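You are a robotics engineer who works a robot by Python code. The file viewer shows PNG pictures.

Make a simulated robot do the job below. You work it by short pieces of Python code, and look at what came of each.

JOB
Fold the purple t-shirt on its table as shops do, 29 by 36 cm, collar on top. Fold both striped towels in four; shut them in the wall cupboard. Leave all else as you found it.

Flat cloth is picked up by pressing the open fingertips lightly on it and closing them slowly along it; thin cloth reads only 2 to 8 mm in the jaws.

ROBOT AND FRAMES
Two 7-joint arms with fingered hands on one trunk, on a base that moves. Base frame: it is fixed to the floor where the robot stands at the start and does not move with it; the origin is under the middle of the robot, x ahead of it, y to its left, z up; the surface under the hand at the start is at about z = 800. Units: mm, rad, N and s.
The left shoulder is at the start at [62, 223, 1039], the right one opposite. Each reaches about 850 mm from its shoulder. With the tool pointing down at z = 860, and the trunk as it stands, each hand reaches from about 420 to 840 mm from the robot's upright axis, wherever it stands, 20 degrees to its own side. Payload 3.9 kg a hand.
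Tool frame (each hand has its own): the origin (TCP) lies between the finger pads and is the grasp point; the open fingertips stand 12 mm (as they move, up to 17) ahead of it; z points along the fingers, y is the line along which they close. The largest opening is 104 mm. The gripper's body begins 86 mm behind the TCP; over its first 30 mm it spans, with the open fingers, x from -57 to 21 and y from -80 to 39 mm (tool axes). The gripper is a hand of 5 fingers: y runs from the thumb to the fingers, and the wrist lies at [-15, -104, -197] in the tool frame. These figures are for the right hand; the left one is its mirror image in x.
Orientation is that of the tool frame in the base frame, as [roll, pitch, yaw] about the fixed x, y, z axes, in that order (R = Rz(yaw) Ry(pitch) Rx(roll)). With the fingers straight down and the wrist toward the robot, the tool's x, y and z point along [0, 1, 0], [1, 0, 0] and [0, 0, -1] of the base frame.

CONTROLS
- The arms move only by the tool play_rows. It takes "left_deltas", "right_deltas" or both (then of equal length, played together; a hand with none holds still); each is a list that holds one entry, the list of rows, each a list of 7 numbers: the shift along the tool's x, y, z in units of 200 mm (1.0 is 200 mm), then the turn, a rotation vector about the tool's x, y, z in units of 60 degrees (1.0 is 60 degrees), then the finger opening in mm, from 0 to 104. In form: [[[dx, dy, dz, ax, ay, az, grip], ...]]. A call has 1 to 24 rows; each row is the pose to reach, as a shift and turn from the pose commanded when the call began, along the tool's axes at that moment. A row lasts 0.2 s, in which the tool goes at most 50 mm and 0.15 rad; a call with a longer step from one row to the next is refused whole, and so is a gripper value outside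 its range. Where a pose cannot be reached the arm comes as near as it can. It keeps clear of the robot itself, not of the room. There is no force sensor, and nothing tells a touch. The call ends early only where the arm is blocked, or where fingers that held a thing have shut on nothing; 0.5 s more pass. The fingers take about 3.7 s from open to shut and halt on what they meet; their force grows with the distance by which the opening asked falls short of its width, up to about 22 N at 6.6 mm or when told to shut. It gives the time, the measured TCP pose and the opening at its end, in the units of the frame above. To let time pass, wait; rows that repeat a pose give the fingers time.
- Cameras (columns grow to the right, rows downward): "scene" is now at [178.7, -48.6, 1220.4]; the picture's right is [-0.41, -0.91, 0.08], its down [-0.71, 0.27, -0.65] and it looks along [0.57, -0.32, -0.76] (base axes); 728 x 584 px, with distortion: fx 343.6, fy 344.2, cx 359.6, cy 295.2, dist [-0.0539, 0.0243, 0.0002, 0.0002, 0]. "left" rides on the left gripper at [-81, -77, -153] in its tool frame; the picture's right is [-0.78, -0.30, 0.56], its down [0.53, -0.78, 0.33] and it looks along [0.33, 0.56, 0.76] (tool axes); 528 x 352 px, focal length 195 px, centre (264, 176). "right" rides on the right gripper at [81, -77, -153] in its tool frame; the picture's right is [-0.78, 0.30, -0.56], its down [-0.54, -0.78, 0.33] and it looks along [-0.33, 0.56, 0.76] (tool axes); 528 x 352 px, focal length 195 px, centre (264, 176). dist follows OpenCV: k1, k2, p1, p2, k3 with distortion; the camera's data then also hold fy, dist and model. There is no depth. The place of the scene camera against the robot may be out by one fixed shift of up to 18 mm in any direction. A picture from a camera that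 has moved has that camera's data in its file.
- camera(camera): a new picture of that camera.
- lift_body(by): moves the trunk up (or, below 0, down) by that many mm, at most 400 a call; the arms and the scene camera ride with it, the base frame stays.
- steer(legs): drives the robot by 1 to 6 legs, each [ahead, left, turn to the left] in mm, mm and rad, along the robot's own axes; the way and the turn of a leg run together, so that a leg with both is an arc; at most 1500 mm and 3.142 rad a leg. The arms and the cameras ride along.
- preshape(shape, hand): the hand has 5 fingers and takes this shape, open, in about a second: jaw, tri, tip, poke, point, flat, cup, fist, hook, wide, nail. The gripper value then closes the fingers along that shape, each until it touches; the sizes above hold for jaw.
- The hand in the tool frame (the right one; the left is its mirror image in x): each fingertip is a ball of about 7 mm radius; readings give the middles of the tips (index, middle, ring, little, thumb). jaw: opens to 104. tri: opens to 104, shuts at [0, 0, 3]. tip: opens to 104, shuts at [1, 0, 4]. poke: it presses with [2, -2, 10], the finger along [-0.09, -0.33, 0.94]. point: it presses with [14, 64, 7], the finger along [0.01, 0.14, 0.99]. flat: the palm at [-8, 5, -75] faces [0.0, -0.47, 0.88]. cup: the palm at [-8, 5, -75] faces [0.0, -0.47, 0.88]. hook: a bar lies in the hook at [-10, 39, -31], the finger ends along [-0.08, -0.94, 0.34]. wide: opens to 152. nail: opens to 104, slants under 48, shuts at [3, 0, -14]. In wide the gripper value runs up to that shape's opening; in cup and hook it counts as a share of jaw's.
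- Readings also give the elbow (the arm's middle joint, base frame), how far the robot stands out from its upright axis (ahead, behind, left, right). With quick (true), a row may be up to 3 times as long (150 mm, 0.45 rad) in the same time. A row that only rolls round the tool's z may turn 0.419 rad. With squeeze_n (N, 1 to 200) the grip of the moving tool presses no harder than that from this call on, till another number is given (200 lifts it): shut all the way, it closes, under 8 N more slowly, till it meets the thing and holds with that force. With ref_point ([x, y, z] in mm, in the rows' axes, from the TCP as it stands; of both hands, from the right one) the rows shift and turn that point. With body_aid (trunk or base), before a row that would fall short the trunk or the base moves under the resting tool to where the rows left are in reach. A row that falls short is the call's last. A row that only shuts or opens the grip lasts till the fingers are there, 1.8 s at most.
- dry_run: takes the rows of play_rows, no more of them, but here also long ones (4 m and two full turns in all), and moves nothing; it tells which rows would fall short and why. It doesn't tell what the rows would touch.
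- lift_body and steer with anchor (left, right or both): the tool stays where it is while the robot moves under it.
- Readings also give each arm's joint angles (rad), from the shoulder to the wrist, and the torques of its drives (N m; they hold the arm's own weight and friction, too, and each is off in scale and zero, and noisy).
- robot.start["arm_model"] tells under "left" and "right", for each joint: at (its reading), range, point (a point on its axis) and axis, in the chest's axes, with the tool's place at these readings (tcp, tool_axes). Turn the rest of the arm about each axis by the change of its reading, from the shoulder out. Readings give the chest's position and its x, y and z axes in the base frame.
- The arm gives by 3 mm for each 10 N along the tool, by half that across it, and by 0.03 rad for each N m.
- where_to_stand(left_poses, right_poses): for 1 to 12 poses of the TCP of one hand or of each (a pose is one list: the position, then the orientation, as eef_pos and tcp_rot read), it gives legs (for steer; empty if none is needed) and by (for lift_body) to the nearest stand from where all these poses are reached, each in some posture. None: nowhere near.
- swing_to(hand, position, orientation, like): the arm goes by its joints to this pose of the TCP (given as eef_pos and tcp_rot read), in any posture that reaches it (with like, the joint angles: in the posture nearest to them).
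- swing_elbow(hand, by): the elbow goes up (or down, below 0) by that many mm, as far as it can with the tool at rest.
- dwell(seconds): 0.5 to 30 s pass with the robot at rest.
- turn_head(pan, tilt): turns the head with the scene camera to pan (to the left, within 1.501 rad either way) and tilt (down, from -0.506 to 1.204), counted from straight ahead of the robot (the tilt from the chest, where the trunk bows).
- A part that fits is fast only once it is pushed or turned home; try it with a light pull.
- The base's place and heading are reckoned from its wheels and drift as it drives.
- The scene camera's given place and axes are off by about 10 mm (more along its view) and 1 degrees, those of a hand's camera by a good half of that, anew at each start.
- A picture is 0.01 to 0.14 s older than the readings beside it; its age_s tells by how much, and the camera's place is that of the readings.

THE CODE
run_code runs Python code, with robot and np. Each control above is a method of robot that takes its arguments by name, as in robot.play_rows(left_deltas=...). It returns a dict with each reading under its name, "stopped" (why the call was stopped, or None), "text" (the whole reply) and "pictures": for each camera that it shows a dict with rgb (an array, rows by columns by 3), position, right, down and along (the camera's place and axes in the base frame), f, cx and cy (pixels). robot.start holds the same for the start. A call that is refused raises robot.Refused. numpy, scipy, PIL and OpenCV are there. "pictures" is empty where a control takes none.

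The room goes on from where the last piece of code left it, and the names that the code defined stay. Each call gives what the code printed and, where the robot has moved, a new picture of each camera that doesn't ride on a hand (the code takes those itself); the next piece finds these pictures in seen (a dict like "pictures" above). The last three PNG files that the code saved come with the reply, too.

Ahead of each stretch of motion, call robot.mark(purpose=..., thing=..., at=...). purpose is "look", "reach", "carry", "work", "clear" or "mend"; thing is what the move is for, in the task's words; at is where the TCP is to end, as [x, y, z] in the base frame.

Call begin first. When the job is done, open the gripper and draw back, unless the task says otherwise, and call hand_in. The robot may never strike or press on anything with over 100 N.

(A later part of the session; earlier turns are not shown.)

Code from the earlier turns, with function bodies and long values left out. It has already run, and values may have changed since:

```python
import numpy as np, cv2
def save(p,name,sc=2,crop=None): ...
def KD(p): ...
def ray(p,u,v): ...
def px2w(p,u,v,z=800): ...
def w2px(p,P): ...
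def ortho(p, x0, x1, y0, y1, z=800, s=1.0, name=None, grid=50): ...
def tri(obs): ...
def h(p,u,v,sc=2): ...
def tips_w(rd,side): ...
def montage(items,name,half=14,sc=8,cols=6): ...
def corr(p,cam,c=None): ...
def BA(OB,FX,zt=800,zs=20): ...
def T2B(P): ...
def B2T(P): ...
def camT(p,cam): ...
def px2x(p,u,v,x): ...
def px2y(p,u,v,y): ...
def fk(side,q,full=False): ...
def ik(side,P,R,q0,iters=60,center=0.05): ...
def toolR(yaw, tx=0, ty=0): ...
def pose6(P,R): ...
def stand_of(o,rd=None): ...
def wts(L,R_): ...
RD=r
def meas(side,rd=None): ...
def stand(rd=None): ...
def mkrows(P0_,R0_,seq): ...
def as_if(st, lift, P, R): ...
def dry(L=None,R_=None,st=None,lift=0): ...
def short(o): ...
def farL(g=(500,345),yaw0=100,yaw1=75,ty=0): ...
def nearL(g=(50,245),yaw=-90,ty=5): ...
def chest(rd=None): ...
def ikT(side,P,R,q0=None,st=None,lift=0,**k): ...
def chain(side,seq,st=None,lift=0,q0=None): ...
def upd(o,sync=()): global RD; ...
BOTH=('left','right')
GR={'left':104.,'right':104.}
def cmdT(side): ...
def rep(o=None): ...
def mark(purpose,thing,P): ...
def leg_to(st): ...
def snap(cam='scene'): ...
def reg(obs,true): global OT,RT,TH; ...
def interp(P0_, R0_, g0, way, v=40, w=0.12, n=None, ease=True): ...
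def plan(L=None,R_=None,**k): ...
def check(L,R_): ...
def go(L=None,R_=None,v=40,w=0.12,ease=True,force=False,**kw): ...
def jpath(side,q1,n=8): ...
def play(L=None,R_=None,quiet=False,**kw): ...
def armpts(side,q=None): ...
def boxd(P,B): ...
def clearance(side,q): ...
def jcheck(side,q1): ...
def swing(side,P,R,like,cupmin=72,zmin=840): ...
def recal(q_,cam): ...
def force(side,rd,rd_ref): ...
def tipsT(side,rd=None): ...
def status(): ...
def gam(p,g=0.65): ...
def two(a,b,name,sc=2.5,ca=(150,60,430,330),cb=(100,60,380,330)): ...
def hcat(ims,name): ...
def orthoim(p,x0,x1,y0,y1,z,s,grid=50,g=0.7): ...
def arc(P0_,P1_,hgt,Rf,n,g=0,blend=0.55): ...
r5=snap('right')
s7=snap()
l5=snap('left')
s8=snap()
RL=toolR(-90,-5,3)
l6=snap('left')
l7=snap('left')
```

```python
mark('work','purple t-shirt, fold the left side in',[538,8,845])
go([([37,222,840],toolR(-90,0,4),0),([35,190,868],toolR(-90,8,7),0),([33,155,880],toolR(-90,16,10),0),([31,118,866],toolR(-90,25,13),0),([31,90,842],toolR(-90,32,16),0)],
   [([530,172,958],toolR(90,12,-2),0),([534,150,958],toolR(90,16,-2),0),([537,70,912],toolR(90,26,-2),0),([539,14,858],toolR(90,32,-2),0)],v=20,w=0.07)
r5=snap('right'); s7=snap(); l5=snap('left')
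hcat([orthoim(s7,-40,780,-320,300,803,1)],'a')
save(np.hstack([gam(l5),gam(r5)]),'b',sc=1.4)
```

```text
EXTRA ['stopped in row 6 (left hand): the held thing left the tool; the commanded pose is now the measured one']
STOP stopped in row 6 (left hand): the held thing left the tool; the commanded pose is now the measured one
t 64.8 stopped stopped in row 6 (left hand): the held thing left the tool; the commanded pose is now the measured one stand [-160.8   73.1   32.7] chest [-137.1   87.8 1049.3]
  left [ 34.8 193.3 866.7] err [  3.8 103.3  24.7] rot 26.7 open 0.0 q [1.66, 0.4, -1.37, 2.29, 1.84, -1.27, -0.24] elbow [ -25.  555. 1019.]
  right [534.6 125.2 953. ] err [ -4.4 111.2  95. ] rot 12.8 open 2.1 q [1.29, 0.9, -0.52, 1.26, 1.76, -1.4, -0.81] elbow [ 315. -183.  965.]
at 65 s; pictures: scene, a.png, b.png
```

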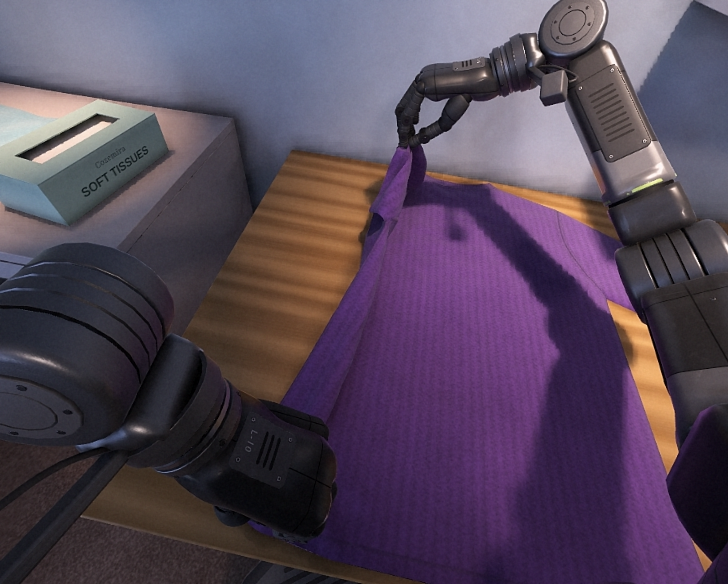

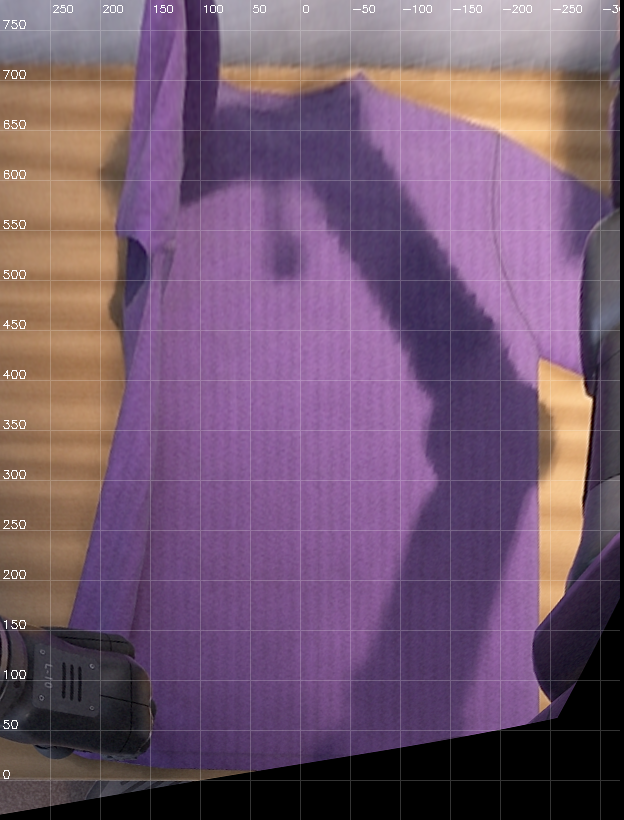

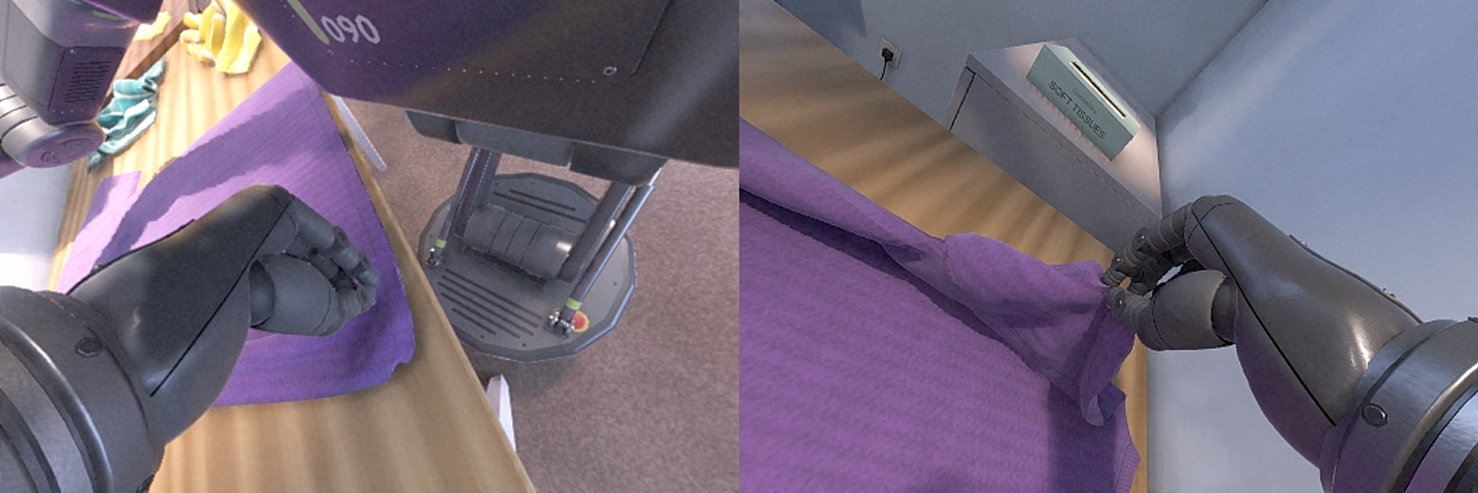

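```python
hcat([orthoim(l5,-40,280,100,320,803,2.5),cv2.resize(gam(l5)[170:330,150:340],None,fx=4,fy=4,interpolation=cv2.INTER_CUBIC)],'a')
```

```text
at 65 s; pictures: a.png
```

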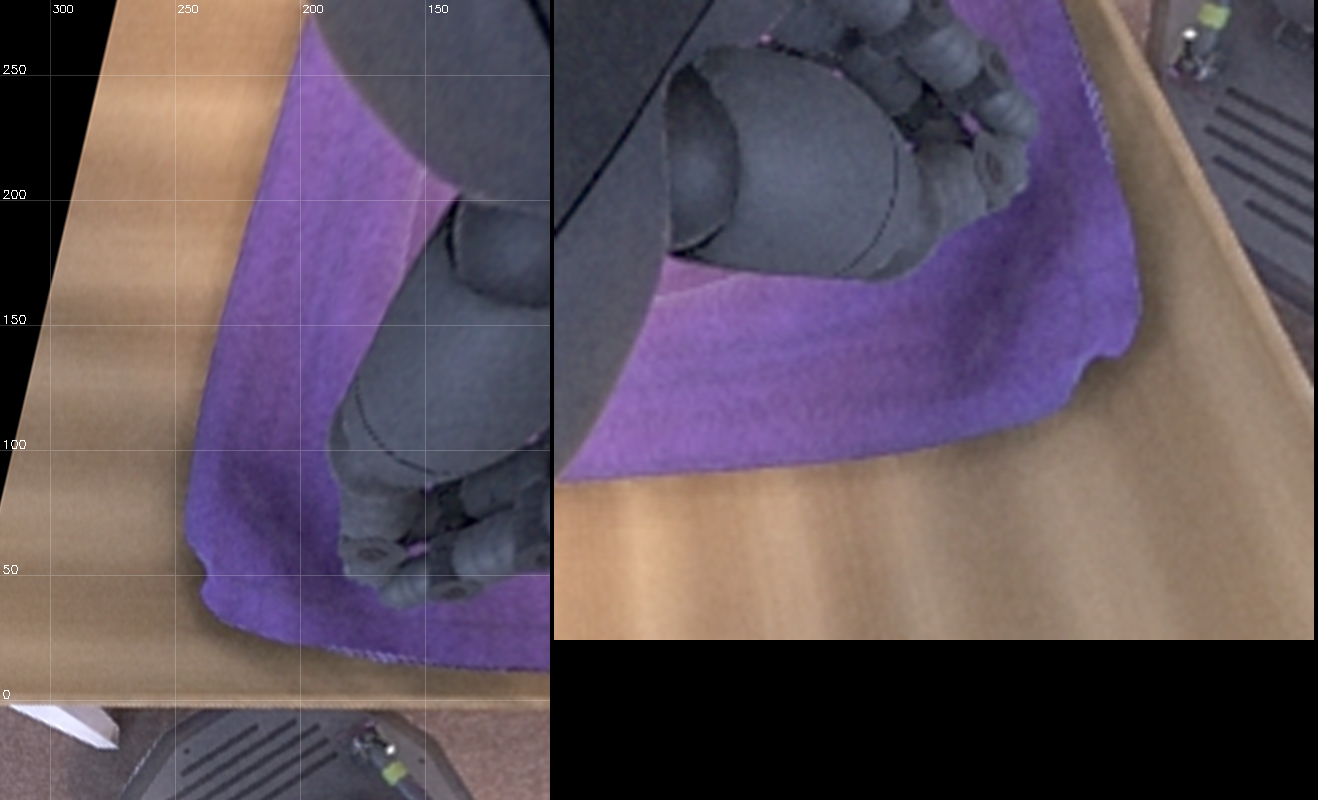

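```python
mark('mend','purple t-shirt, grip the left side seam near the hem',[78,204,811])
RL=toolR(-90,-2.5,3); GR['left']=0;GR['right']=0
go([([70,215,845],RL,30),([78,221,826],RL,37)],[([524,158,946],toolR(90,15,-2),0)],v=20,quiet=True)
l6=snap('left')
hcat([orthoim(l6,-40,280,100,320,803,2.5),cv2.resize(gam(l6)[150:330,150:340],None,fx=4,fy=4,interpolation=cv2.INTER_CUBIC)],'a'); print(tipsT('left'))
```

```text
[[ 71.6 195.7 823.5]
 [ 88.1 195.1 822.3]
 [104.3 195.4 824.9]
 [120.2 193.1 836.2]
 [ 77.6 246.5 822. ]]
at 67 s; pictures: scene, a.png
```

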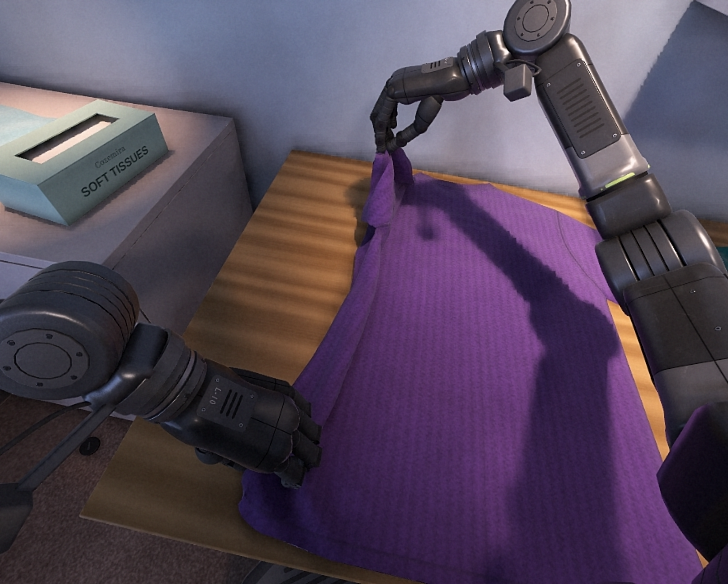

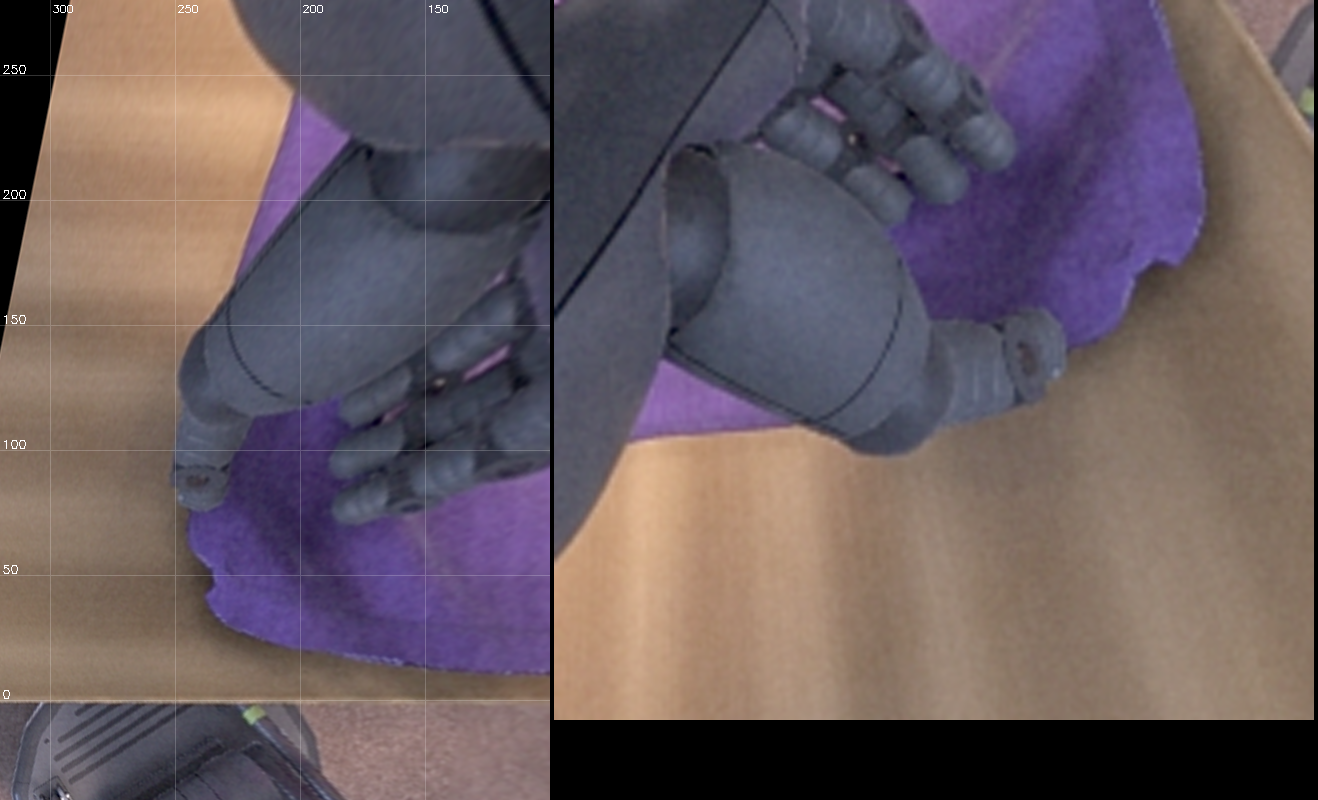

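```python
play([([78,218,818],RL,37),([78,218,810.5],RL,37),([78,218,810.5],RL,37)]+[([78,218-(37-max(g,4))/2*0.8,810.3],RL,g) for g in [33,29,25,21,17,13,9,5,0,0,0,0]],quiet=True)
print(tipsT('left'),RD['left_opening'])
l7=snap('left')
mark('work','purple t-shirt, fold the left side in',[538,8,845])
if RD['left_opening']>2.5:
    go([([77,192,838],toolR(-90,3,4),0),([76,170,856],toolR(-90,10,6),0)],[([528,158,952],toolR(90,15,-2),0)],v=14,w=0.07)
l8=snap('left')
save(np.hstack([gam(l7)[120:340,160:380],gam(l8)[120:340,160:380]]),'a',sc=3)
```

```text
[[ 70.7 192.3 809.3]
 [ 88.8 195.4 808.6]
 [105.3 200.5 811.3]
 [121.4 197.7 822.1]
 [ 74.4 207.8 812.9]] 6.7
t 72.8 stopped None stand [-160.8   73.1   32.7] chest [-136.6   87.5 1049.3]
  left [ 76.1 169.8 856. ] err [ 0.1 -0.2  0. ] rot 0.2 open 4.8 q [1.66, 0.24, -1.41, 2.13, 1.78, -1.31, -0.24] elbow [  13.  521. 1018.]
  right [527.8 157.7 951.7] err [-0.2 -0.3 -0.3] rot 0.2 open 2.1 q [1.36, 0.83, -0.58, 1.26, 1.66, -1.42, -0.73] elbow [ 324. -158.  971.]
at 73 s; pictures: scene, a.png
```

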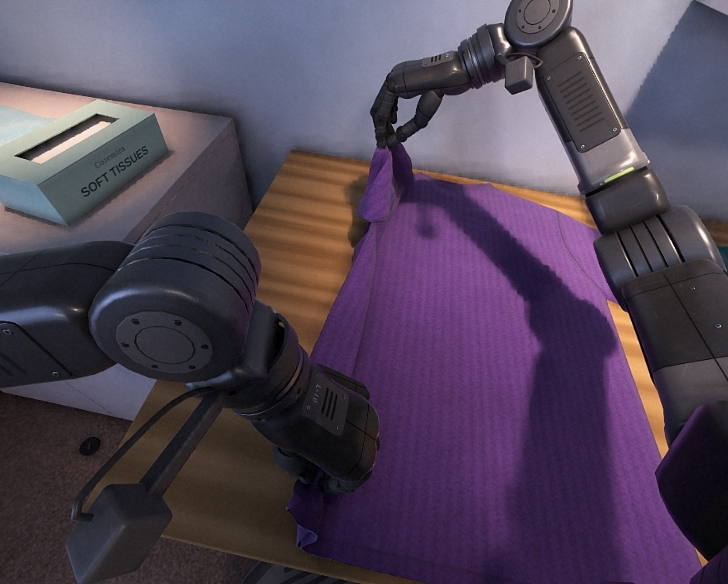

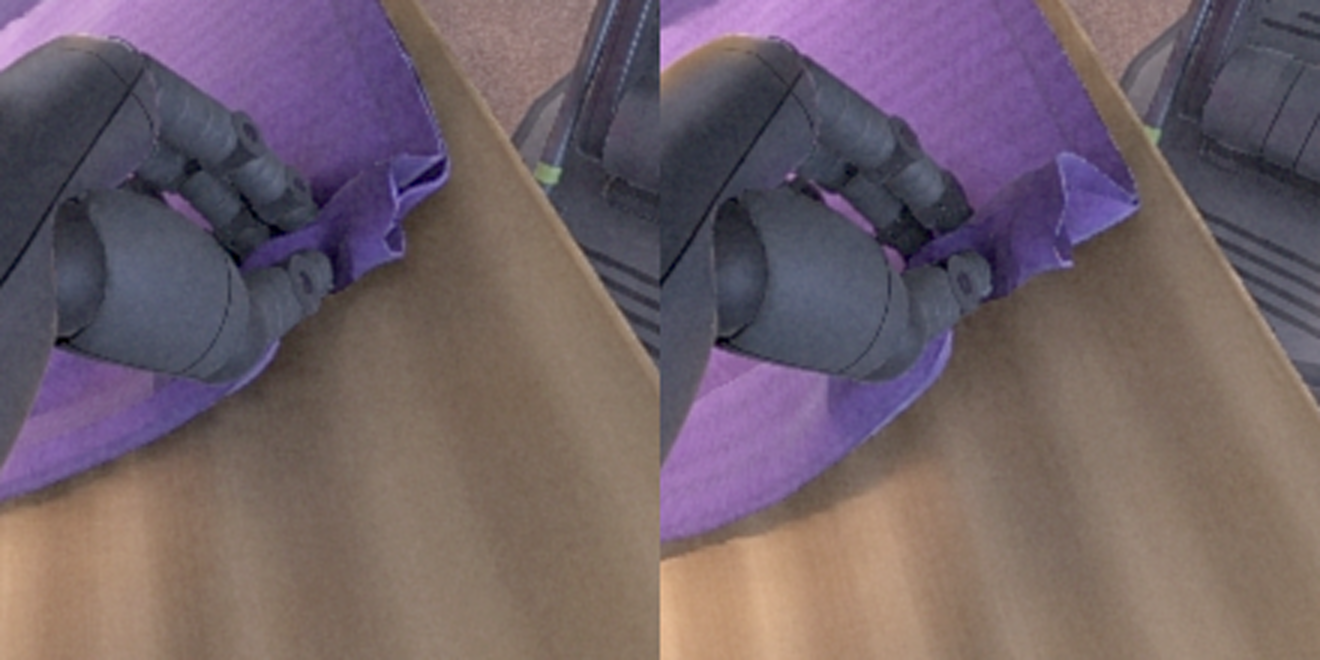

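```python
go([([75,140,856],toolR(-90,22,10),0),([74,108,834],toolR(-90,38,14),0)],
   [([535,75,915],toolR(90,26,-2),0),([539,12,855],toolR(90,32,-2),0)],v=20,w=0.07)
r5=snap('right'); s7=snap(); l5=snap('left')
hcat([orthoim(s7,-40,780,-320,300,803,1)],'a')
save(np.hstack([gam(l5),gam(r5)]),'b',sc=1.4)
```

```text
t 75.7 stopped None stand [-160.8   73.1   32.7] chest [-136.4   85.8 1049.5]
  left [ 74.3 107.2 833.9] err [ 0.3 -0.8 -0.1] rot 0.3 open 3.0 q [1.81, -0.28, -1.6, 1.78, 1.84, -1.55, -0.02] elbow [  93.  371. 1062.]
  right [539.4  11.5 854.6] err [ 0.4 -0.5 -0.4] rot 0.3 open 2.1 q [0.77, 1.05, -0.21, 1.18, 2.12, -1.34, -1.27] elbow [ 258. -259.  916.]
at 76 s; pictures: scene, a.png, b.png
```

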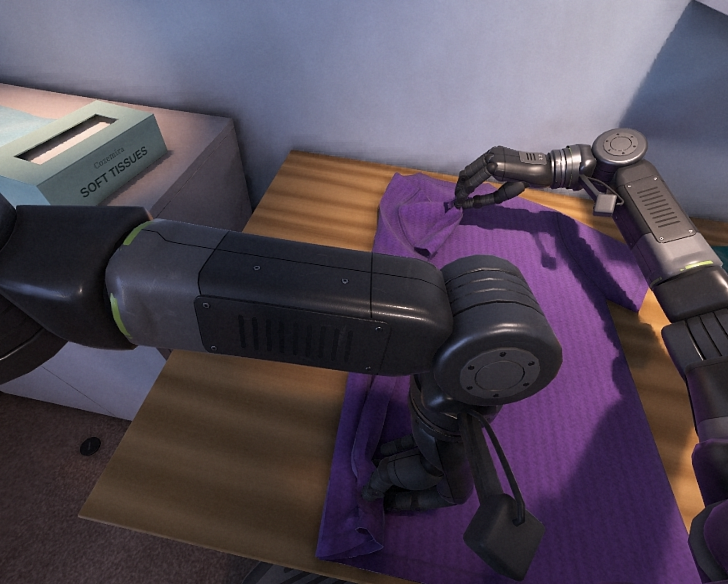

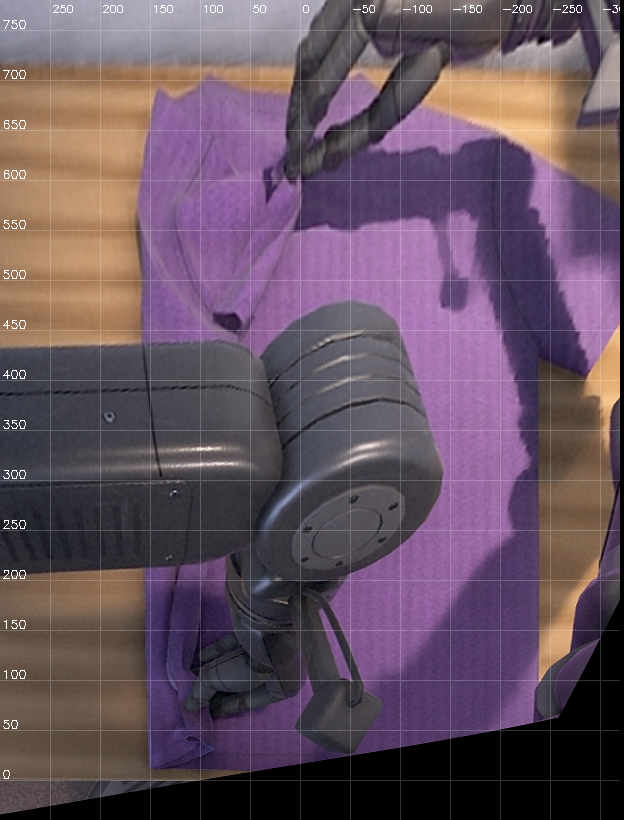

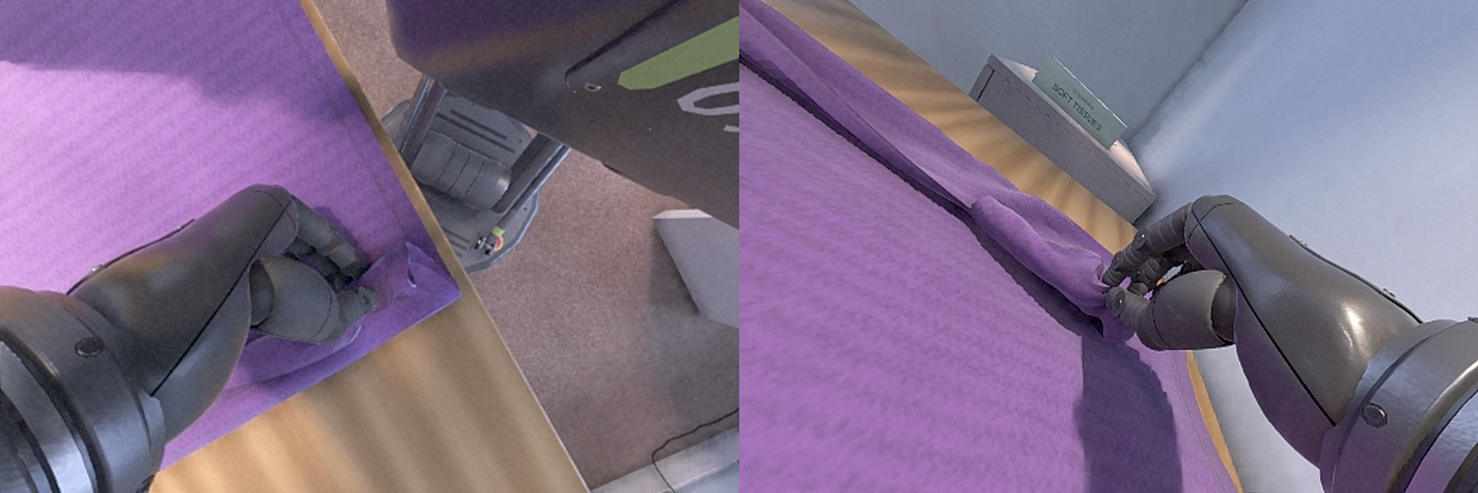

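```python
mark('clear','purple t-shirt, left side',[530,-30,900])
go([([73,103,828],toolR(-90,38,14),0),([73,99,828],toolR(-90,36,14),18),([73,92,850],toolR(-90,20,10),36),([75,105,875],toolR(-90,0,5),40)],
   [([540,0,838],toolR(90,32,-2),0),([540,-8,838],toolR(90,28,-2),18),([538,-30,850],toolR(90,20,-2),36),([525,-35,890],toolR(85,10,-2),40)],v=15,w=0.08)
r5=snap('right'); s7=snap(); l5=snap('left')
hcat([orthoim(s7,-40,780,-320,300,803,1),orthoim(l5,-40,370,-20,220,805,2)],'a')
save(np.hstack([gam(l5),gam(r5)]),'b',sc=1.4)
```

```text
t 79.7 stopped None stand [-160.8   73.1   32.7] chest [-137.1   86.2 1049.9]
  left [ 74.2 105.1 874.8] err [-0.8  0.1 -0.2] rot 0.4 open 39.8 q [1.67, 0.16, -1.41, 2.13, 1.78, -1.12, -0.18] elbow [  30.  499. 1022.]
  right [524.7 -34.6 890.3] err [-0.3  0.4  0.3] rot 0.1 open 39.6 q [0.93, 1.22, -0.34, 1.35, 1.87, -1.43, -0.94] elbow [ 259. -284.  969.]
at 80 s; pictures: scene, a.png, b.png
```

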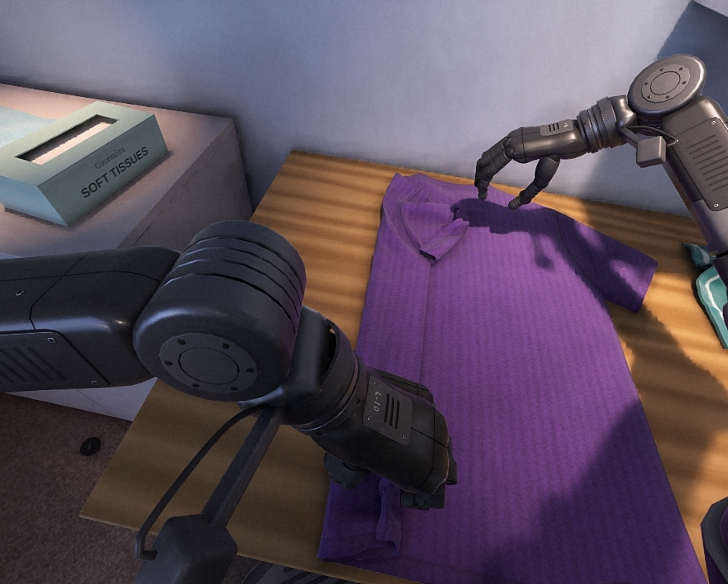

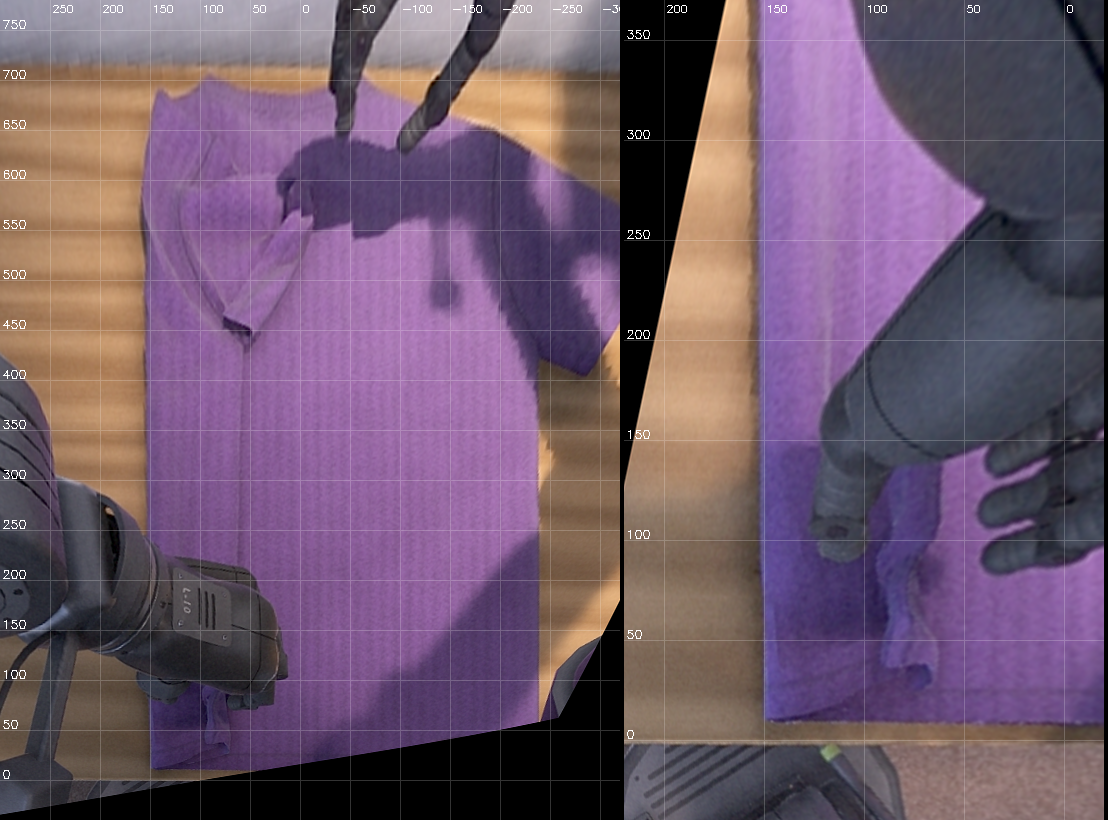

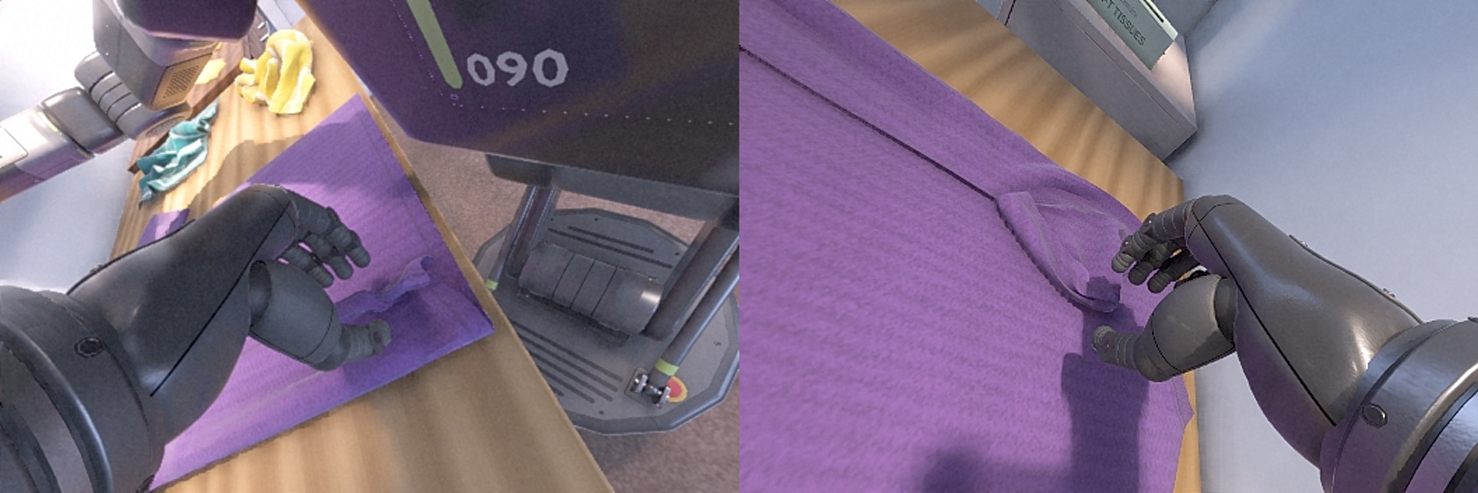

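```python
mark('work','purple t-shirt, smooth the left hem corner',[44,30,818])
Rb=toolR(-90,-4,5)
go([([52,122,845],Rb,14),([50,120,821],Rb,6),([48,100,817.5],Rb,6),([44,55,816.5],Rb,6),([44,35,820],Rb,6),([60,35,870],toolR(-90,-4,5),20)],None,v=16)
s7=snap(); l5=snap('left')
hcat([orthoim(s7,-40,400,-120,220,803,1.8),orthoim(l5,-40,300,-20,220,805,2.3)],'a')
```

```text
t 83.6 stopped None stand [-160.8   73.1   32.7] chest [-136.6   86.  1049. ]
  left [ 59.   35.1 870.3] err [-1.   0.1  0.3] rot 0.4 open 20.2 q [1.61, -0.02, -1.42, 2.11, 1.62, -1.06, -0.02] elbow [  61.  450. 1001.]
  right [524.9 -34.7 890.2] err [-0.1  0.3  0.2] rot 0.1 open 39.6 q [0.93, 1.22, -0.34, 1.35, 1.87, -1.44, -0.94] elbow [ 259. -284.  968.]
at 84 s; pictures: scene, a.png
```

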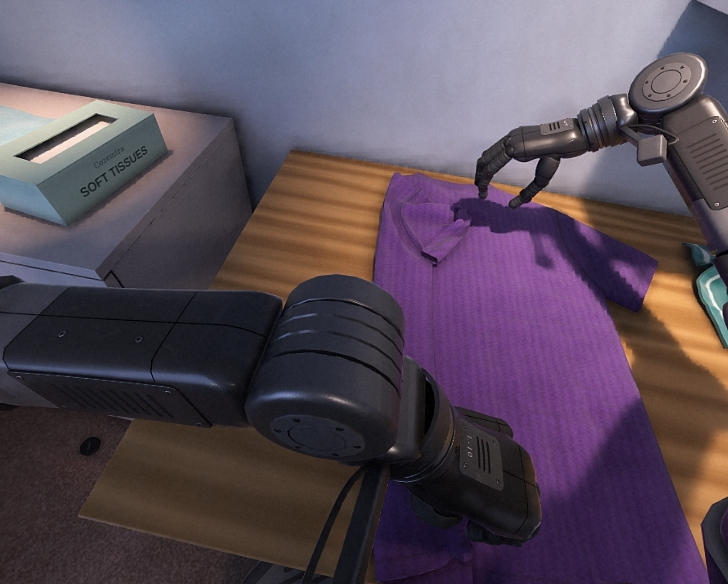

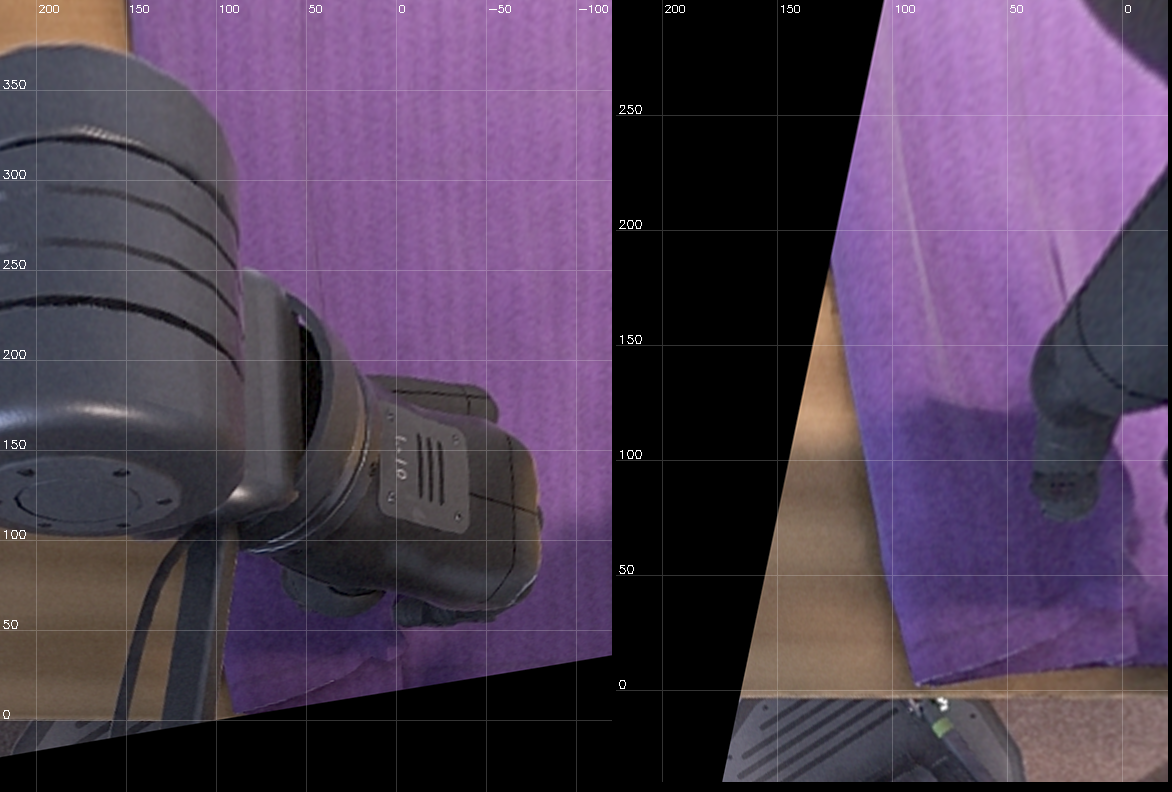

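```python
mark('mend','purple t-shirt, slide the left hem corner back',[44,103,817])
go([([45,45,835],Rb,6),([42,45,816],Rb,6)],None,v=20,quiet=True); print(tipsT('left')[:,2],meas('left')[0]-cmdT('left')[0])
go([([43,75,816],Rb,6),([44,102,816],Rb,6)],None,v=12,quiet=True)
go([([46,102,835],Rb,6),([70,130,880],toolR(-90,-4,5),20)],None,v=25)
s7=snap(); l5=snap('left')
hcat([orthoim(s7,-40,400,-260,220,803,1.5),orthoim(l5,-40,300,-60,220,805,2)],'a')
```

```text
[814.5 812.7 814.1 825.1 814.4] [-1.2  0.1  0. ]
t 87.8 stopped None stand [-160.8   73.1   32.7] chest [-137.    86.6 1049.2]
  left [ 68.8 130.3 879.7] err [-1.2  0.3 -0.3] rot 0.4 open 20.5 q [1.62, 0.28, -1.37, 2.17, 1.83, -1.11, -0.27] elbow [   2.  529. 1007.]
  right [524.8 -34.6 890.3] err [-0.2  0.4  0.3] rot 0.1 open 39.6 q [0.93, 1.22, -0.34, 1.35, 1.87, -1.44, -0.94] elbow [ 259. -284.  968.]
at 88 s; pictures: scene, a.png
```

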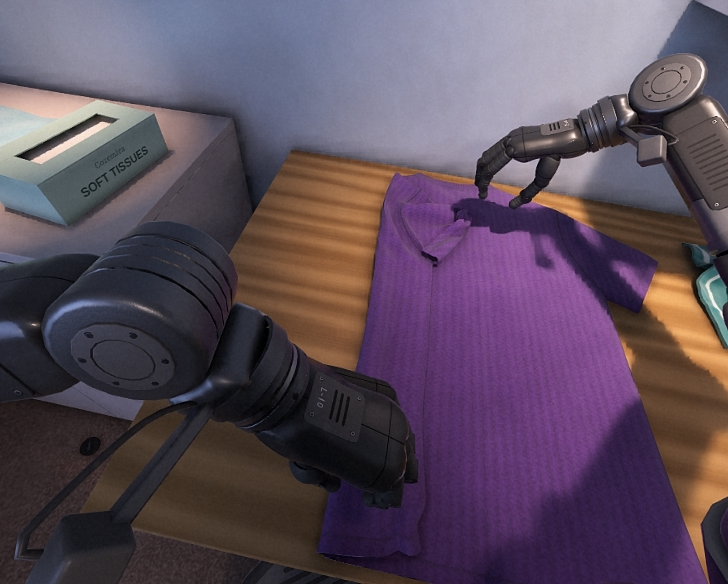

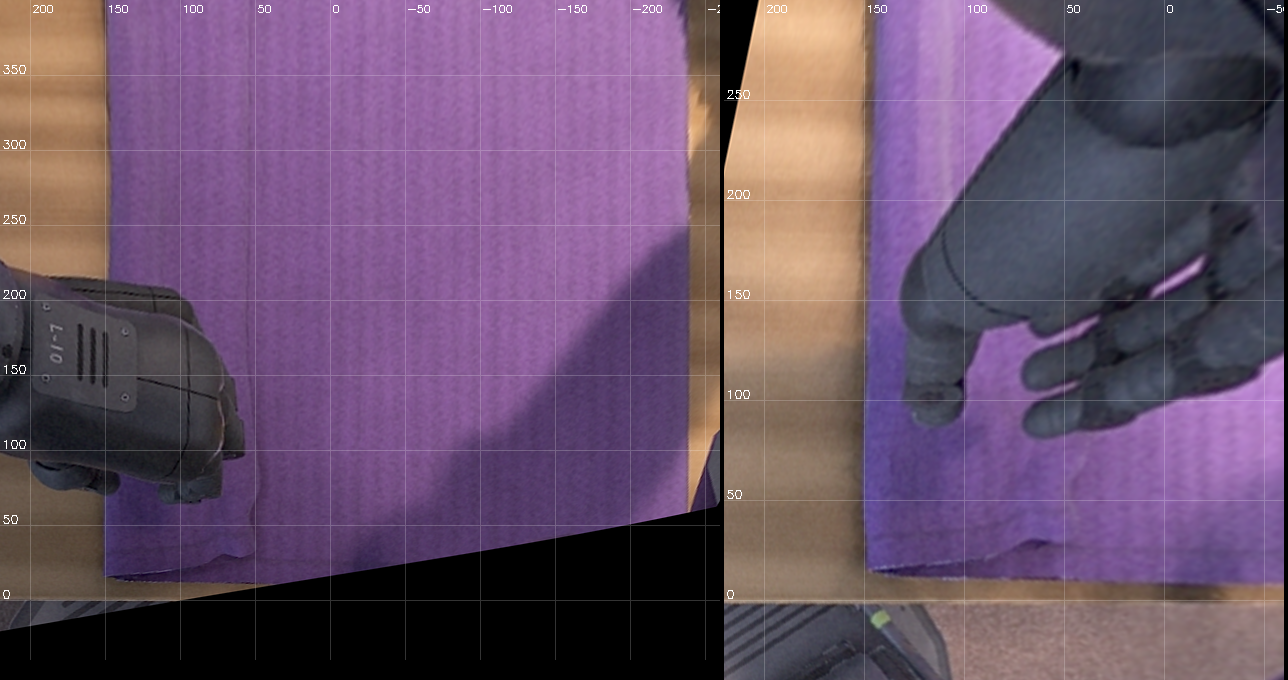

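```python
CUP=[np.array([437,-672,1130.]),np.array([735,-233,1450.])]
ST2=(-160,-52,-33)
mark('reach','purple t-shirt, right side',[50,-205,812])
pl=as_if(ST2,0,[300,-150,925],toolR(-95,0,-2)); pr=as_if(ST2,0,[50,-235,915],toolR(85,0,3))
print(pl[0],pr[0])
if go([(*pl,40)],[([380,-10,925],toolR(100,5,0),40),(*pr,40)]):
    upd(robot.turn_head(pan=0.35,tilt=0.8))
    upd(robot.steer(legs=[leg_to(ST2)]),BOTH); rep()
    s9=snap(); hcat([orthoim(s9,-60,780,-720,440,803,1)],'a')
```

```text
[118.  451.8 925. ] [ 92.5 189.  915. ]
t 92.3 stopped None stand [-160.8   73.1   32.7] chest [-138.5   89.  1049.4]
  left [117.  452.2 924.9] err [-1.   0.3 -0.1] rot 0.2 open 39.1 q [1.72, 1.1, -1.25, 2.13, 1.71, -1.18, -0.05] elbow [-239.  625. 1044.]
  right [ 92.9 188.8 914.8] err [ 0.4 -0.3 -0.2] rot 0.2 open 39.8 q [1.31, 0.48, -0.82, 2.26, 1.87, -1.63, -0.3] elbow [320. -48. 931.]
t 97.2 stopped None stand [-156.4  -47.3  -31.6] chest [-136.4  -58.2 1049.4]
  left [ 302.2 -129.6  924.8] err [0. 0. 0.] rot 0.0 open 39.1 q [1.72, 1.1, -1.25, 2.12, 1.71, -1.18, -0.05] elbow [ 301.  266. 1044.]
  right [  54.5 -222.5  914.1] err [0. 0. 0.] rot 0.0 open 39.8 q [1.31, 0.48, -0.83, 2.26, 1.87, -1.63, -0.3] elbow [ -59. -532.  930.]
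at 97 s; pictures: scene, a.png
```

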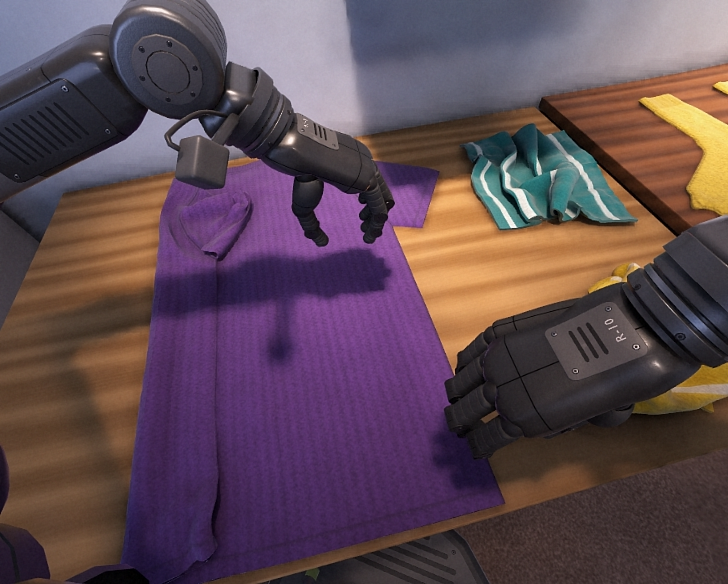

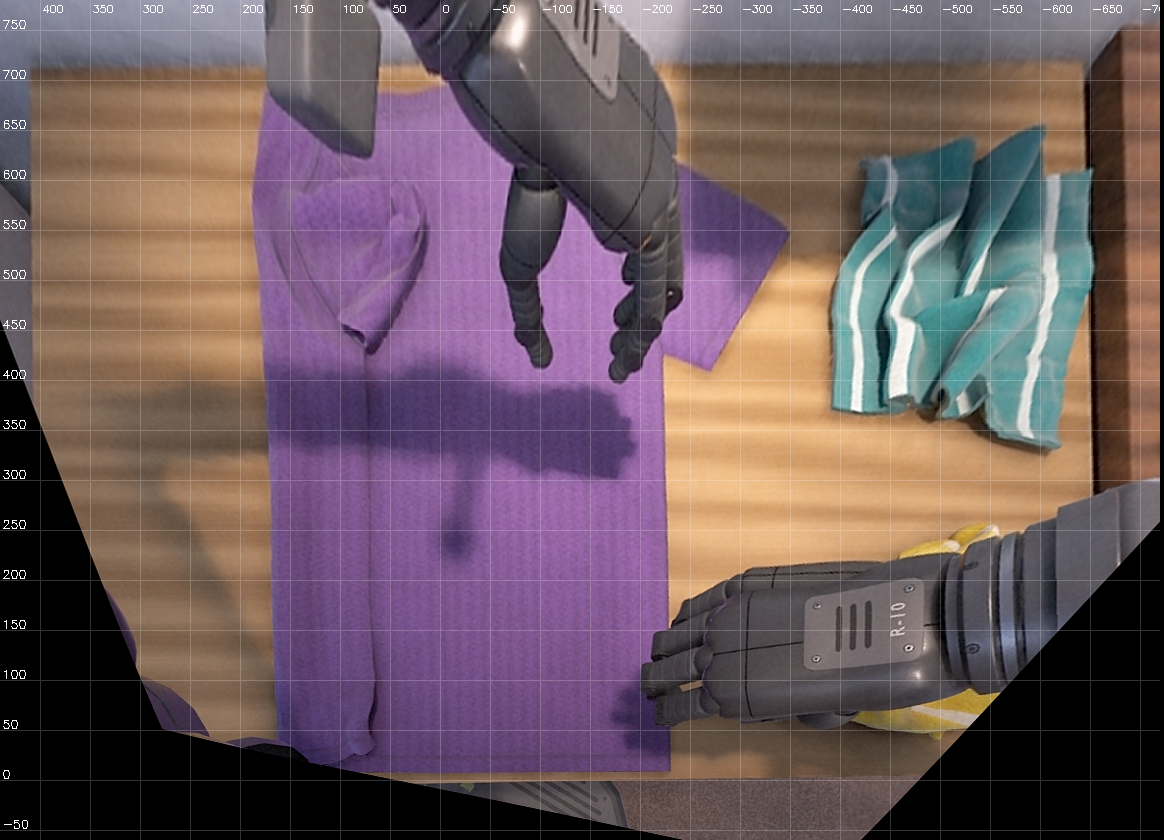

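```python
reg([(9,-230),(427,-222),(410,-270),(427,72),(33,67)],[(8,-240),(421,-239),(403,-286),(430,54),(32,52)])
print(stand())
mark('reach','purple t-shirt, right sleeve and hem corner',[528,-322,812])
RLf=toolR(-90,-1.5,-2);RRn=toolR(90,2.5,3)
chain('left',[([526,-322,835],RLf,40)]); print(clearance('left',ikT('left',[526,-322,835],RLf)[0]))
go([([450,-270,865],RLf,40),([526,-322,832],RLf,42)],[([45,-210,832],RRn,38)])
l2=snap('left'); r2=snap('right'); print(clearance('left',RD['left_joint angles']))
hcat([orthoim(l2,380,700,-420,-160,803,2),orthoim(r2,-40,280,-330,-100,803,2)],'a'); print(tipsT('left'),tipsT('right'))
```

```text
reg [ 0.5 11.5] 0.83 res 3.091312795993474
[-157.7  -56.5  -32.4]
left [ 526 -322  835] [1.58, 0.31, -1.09, 0.68, 1.56, -1.18, -0.78] 0.0 0.0 d 608 elbow [356. 308.  13.] wrist [638. 237.  96.]
102.18066592487351
t 99.7 stopped None stand [-157.6  -56.6  -32.4] chest [-137.5  -68.7 1049.7]
  left [ 526.3 -322.7  832.8] err [ 0.3 -0.7  0.8] rot 0.2 open 40.7 q [1.62, 0.34, -1.24, 0.7, 1.69, -1.12, -0.78] elbow [ 326.   11. 1009.]
  right [  44.4 -209.9  831.8] err [-0.6  0.1 -0.2] rot 0.1 open 38.9 q [1.1, 0.5, -0.96, 2.29, 1.67, -1.54, -0.48] elbow [ -97. -527.  873.]
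103.67162769538638
[[ 520.3 -351.   830.1]
 [ 537.7 -350.6  830.2]
 [ 554.5 -350.4  834.4]
 [ 568.  -353.2  847.4]
 [ 526.7 -294.4  828.6]] [[  37.9 -183.3  829.3]
 [  54.9 -182.6  828.1]
 [  72.6 -183.   831. ]
 [  88.2 -182.3  842.8]
 [  43.5 -237.1  827.8]]
at 100 s; pictures: scene, a.png
```

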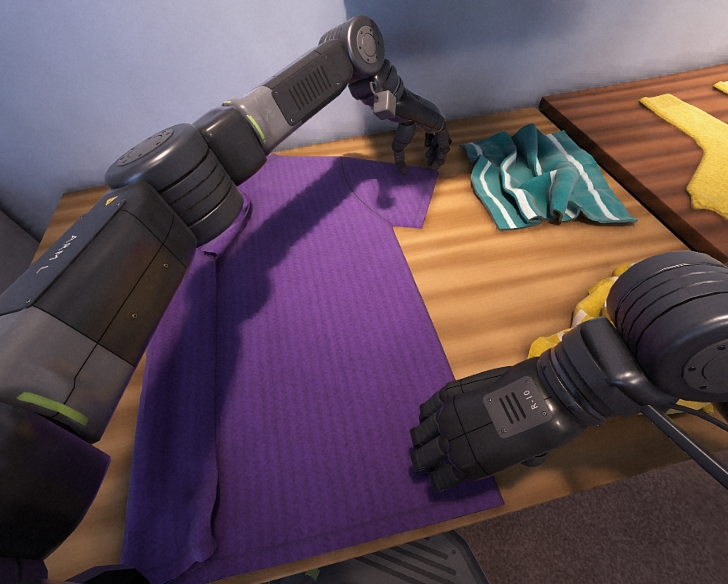

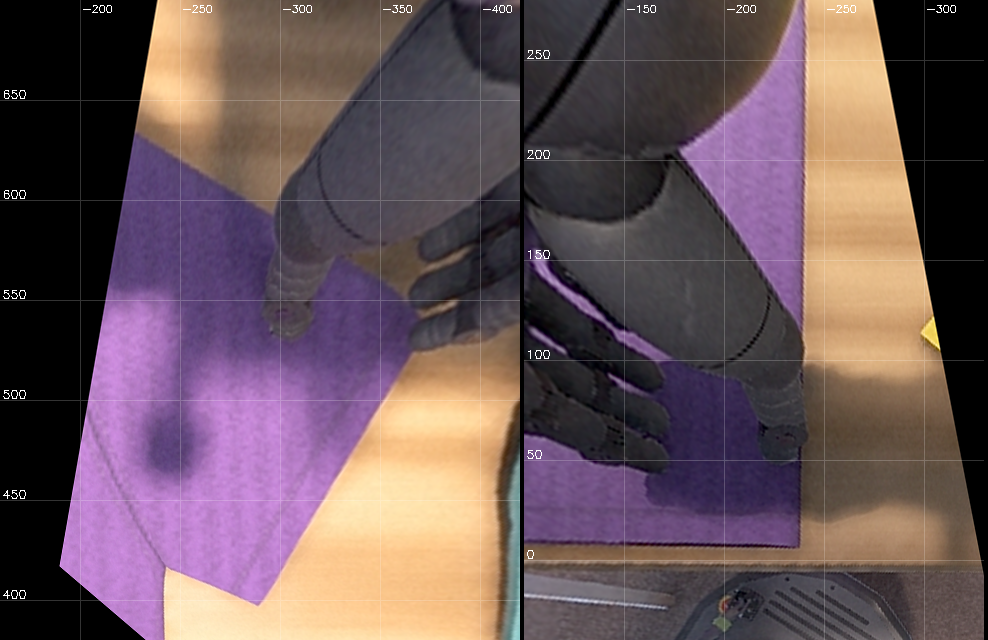

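```python
upd(robot.swing_elbow(hand='right',by=125)); print(B2T(RD['right_elbow']))
mark('work','purple t-shirt, pinch the right side',[42,-191,811])
L_=[([528,-330,822],RLf,42),([528,-330,814],RLf,42),([528,-330,810],RLf,42),([528,-330,810],RLf,42)]
R__=[([42,-207,822],RRn,38),([42,-207,815],RRn,38),([42,-207,811],RRn,38),([42,-207,811],RRn,38)]
for k in range(1,11):
    gl=max(0,42-4.4*k);gr=max(0,38-4.0*k)
    L_.append(([528,-330+(42-max(gl,4))/2,810],RLf,gl));R__.append(([42,-207+(38-max(gr,4))/2,811],RRn,gr))
L_+= [L_[-1]]*3;R__+=[R__[-1]]*3
play(L_,R__); print(tipsT('left')[:,2],tipsT('right')[:,2])
l3=snap('left'); r3=snap('right'); s10=snap()
hcat([orthoim(s10,-60,780,-420,220,803,0.9),orthoim(l3,380,700,-400,-180,803,2),orthoim(r3,-40,280,-290,-120,803,2)],'a')
```

```text
[ -96.3 -575.9 1003. ]
t 105.2 stopped None stand [-157.6  -56.6  -32.4] chest [-138.3  -68.8 1049.9]
  left [ 528.6 -312.6  813.4] err [ 0.6 -1.6  3.4] rot 0.5 open 4.4 q [1.59, 0.38, -1.27, 0.73, 1.73, -1.08, -0.8] elbow [ 328.   22. 1000.]
  right [  41.3 -190.2  812.7] err [-0.7 -0.2  1.7] rot 0.2 open 7.4 q [1.55, 0.6, -1.52, 2.3, 1.77, -1.03, -0.51] elbow [ -82. -567.  989.]
[809.5 811.3 814.9 827.4 813.9] [809.2 809.7 811.  823.  813.6]
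at 105 s; pictures: scene, a.png
```

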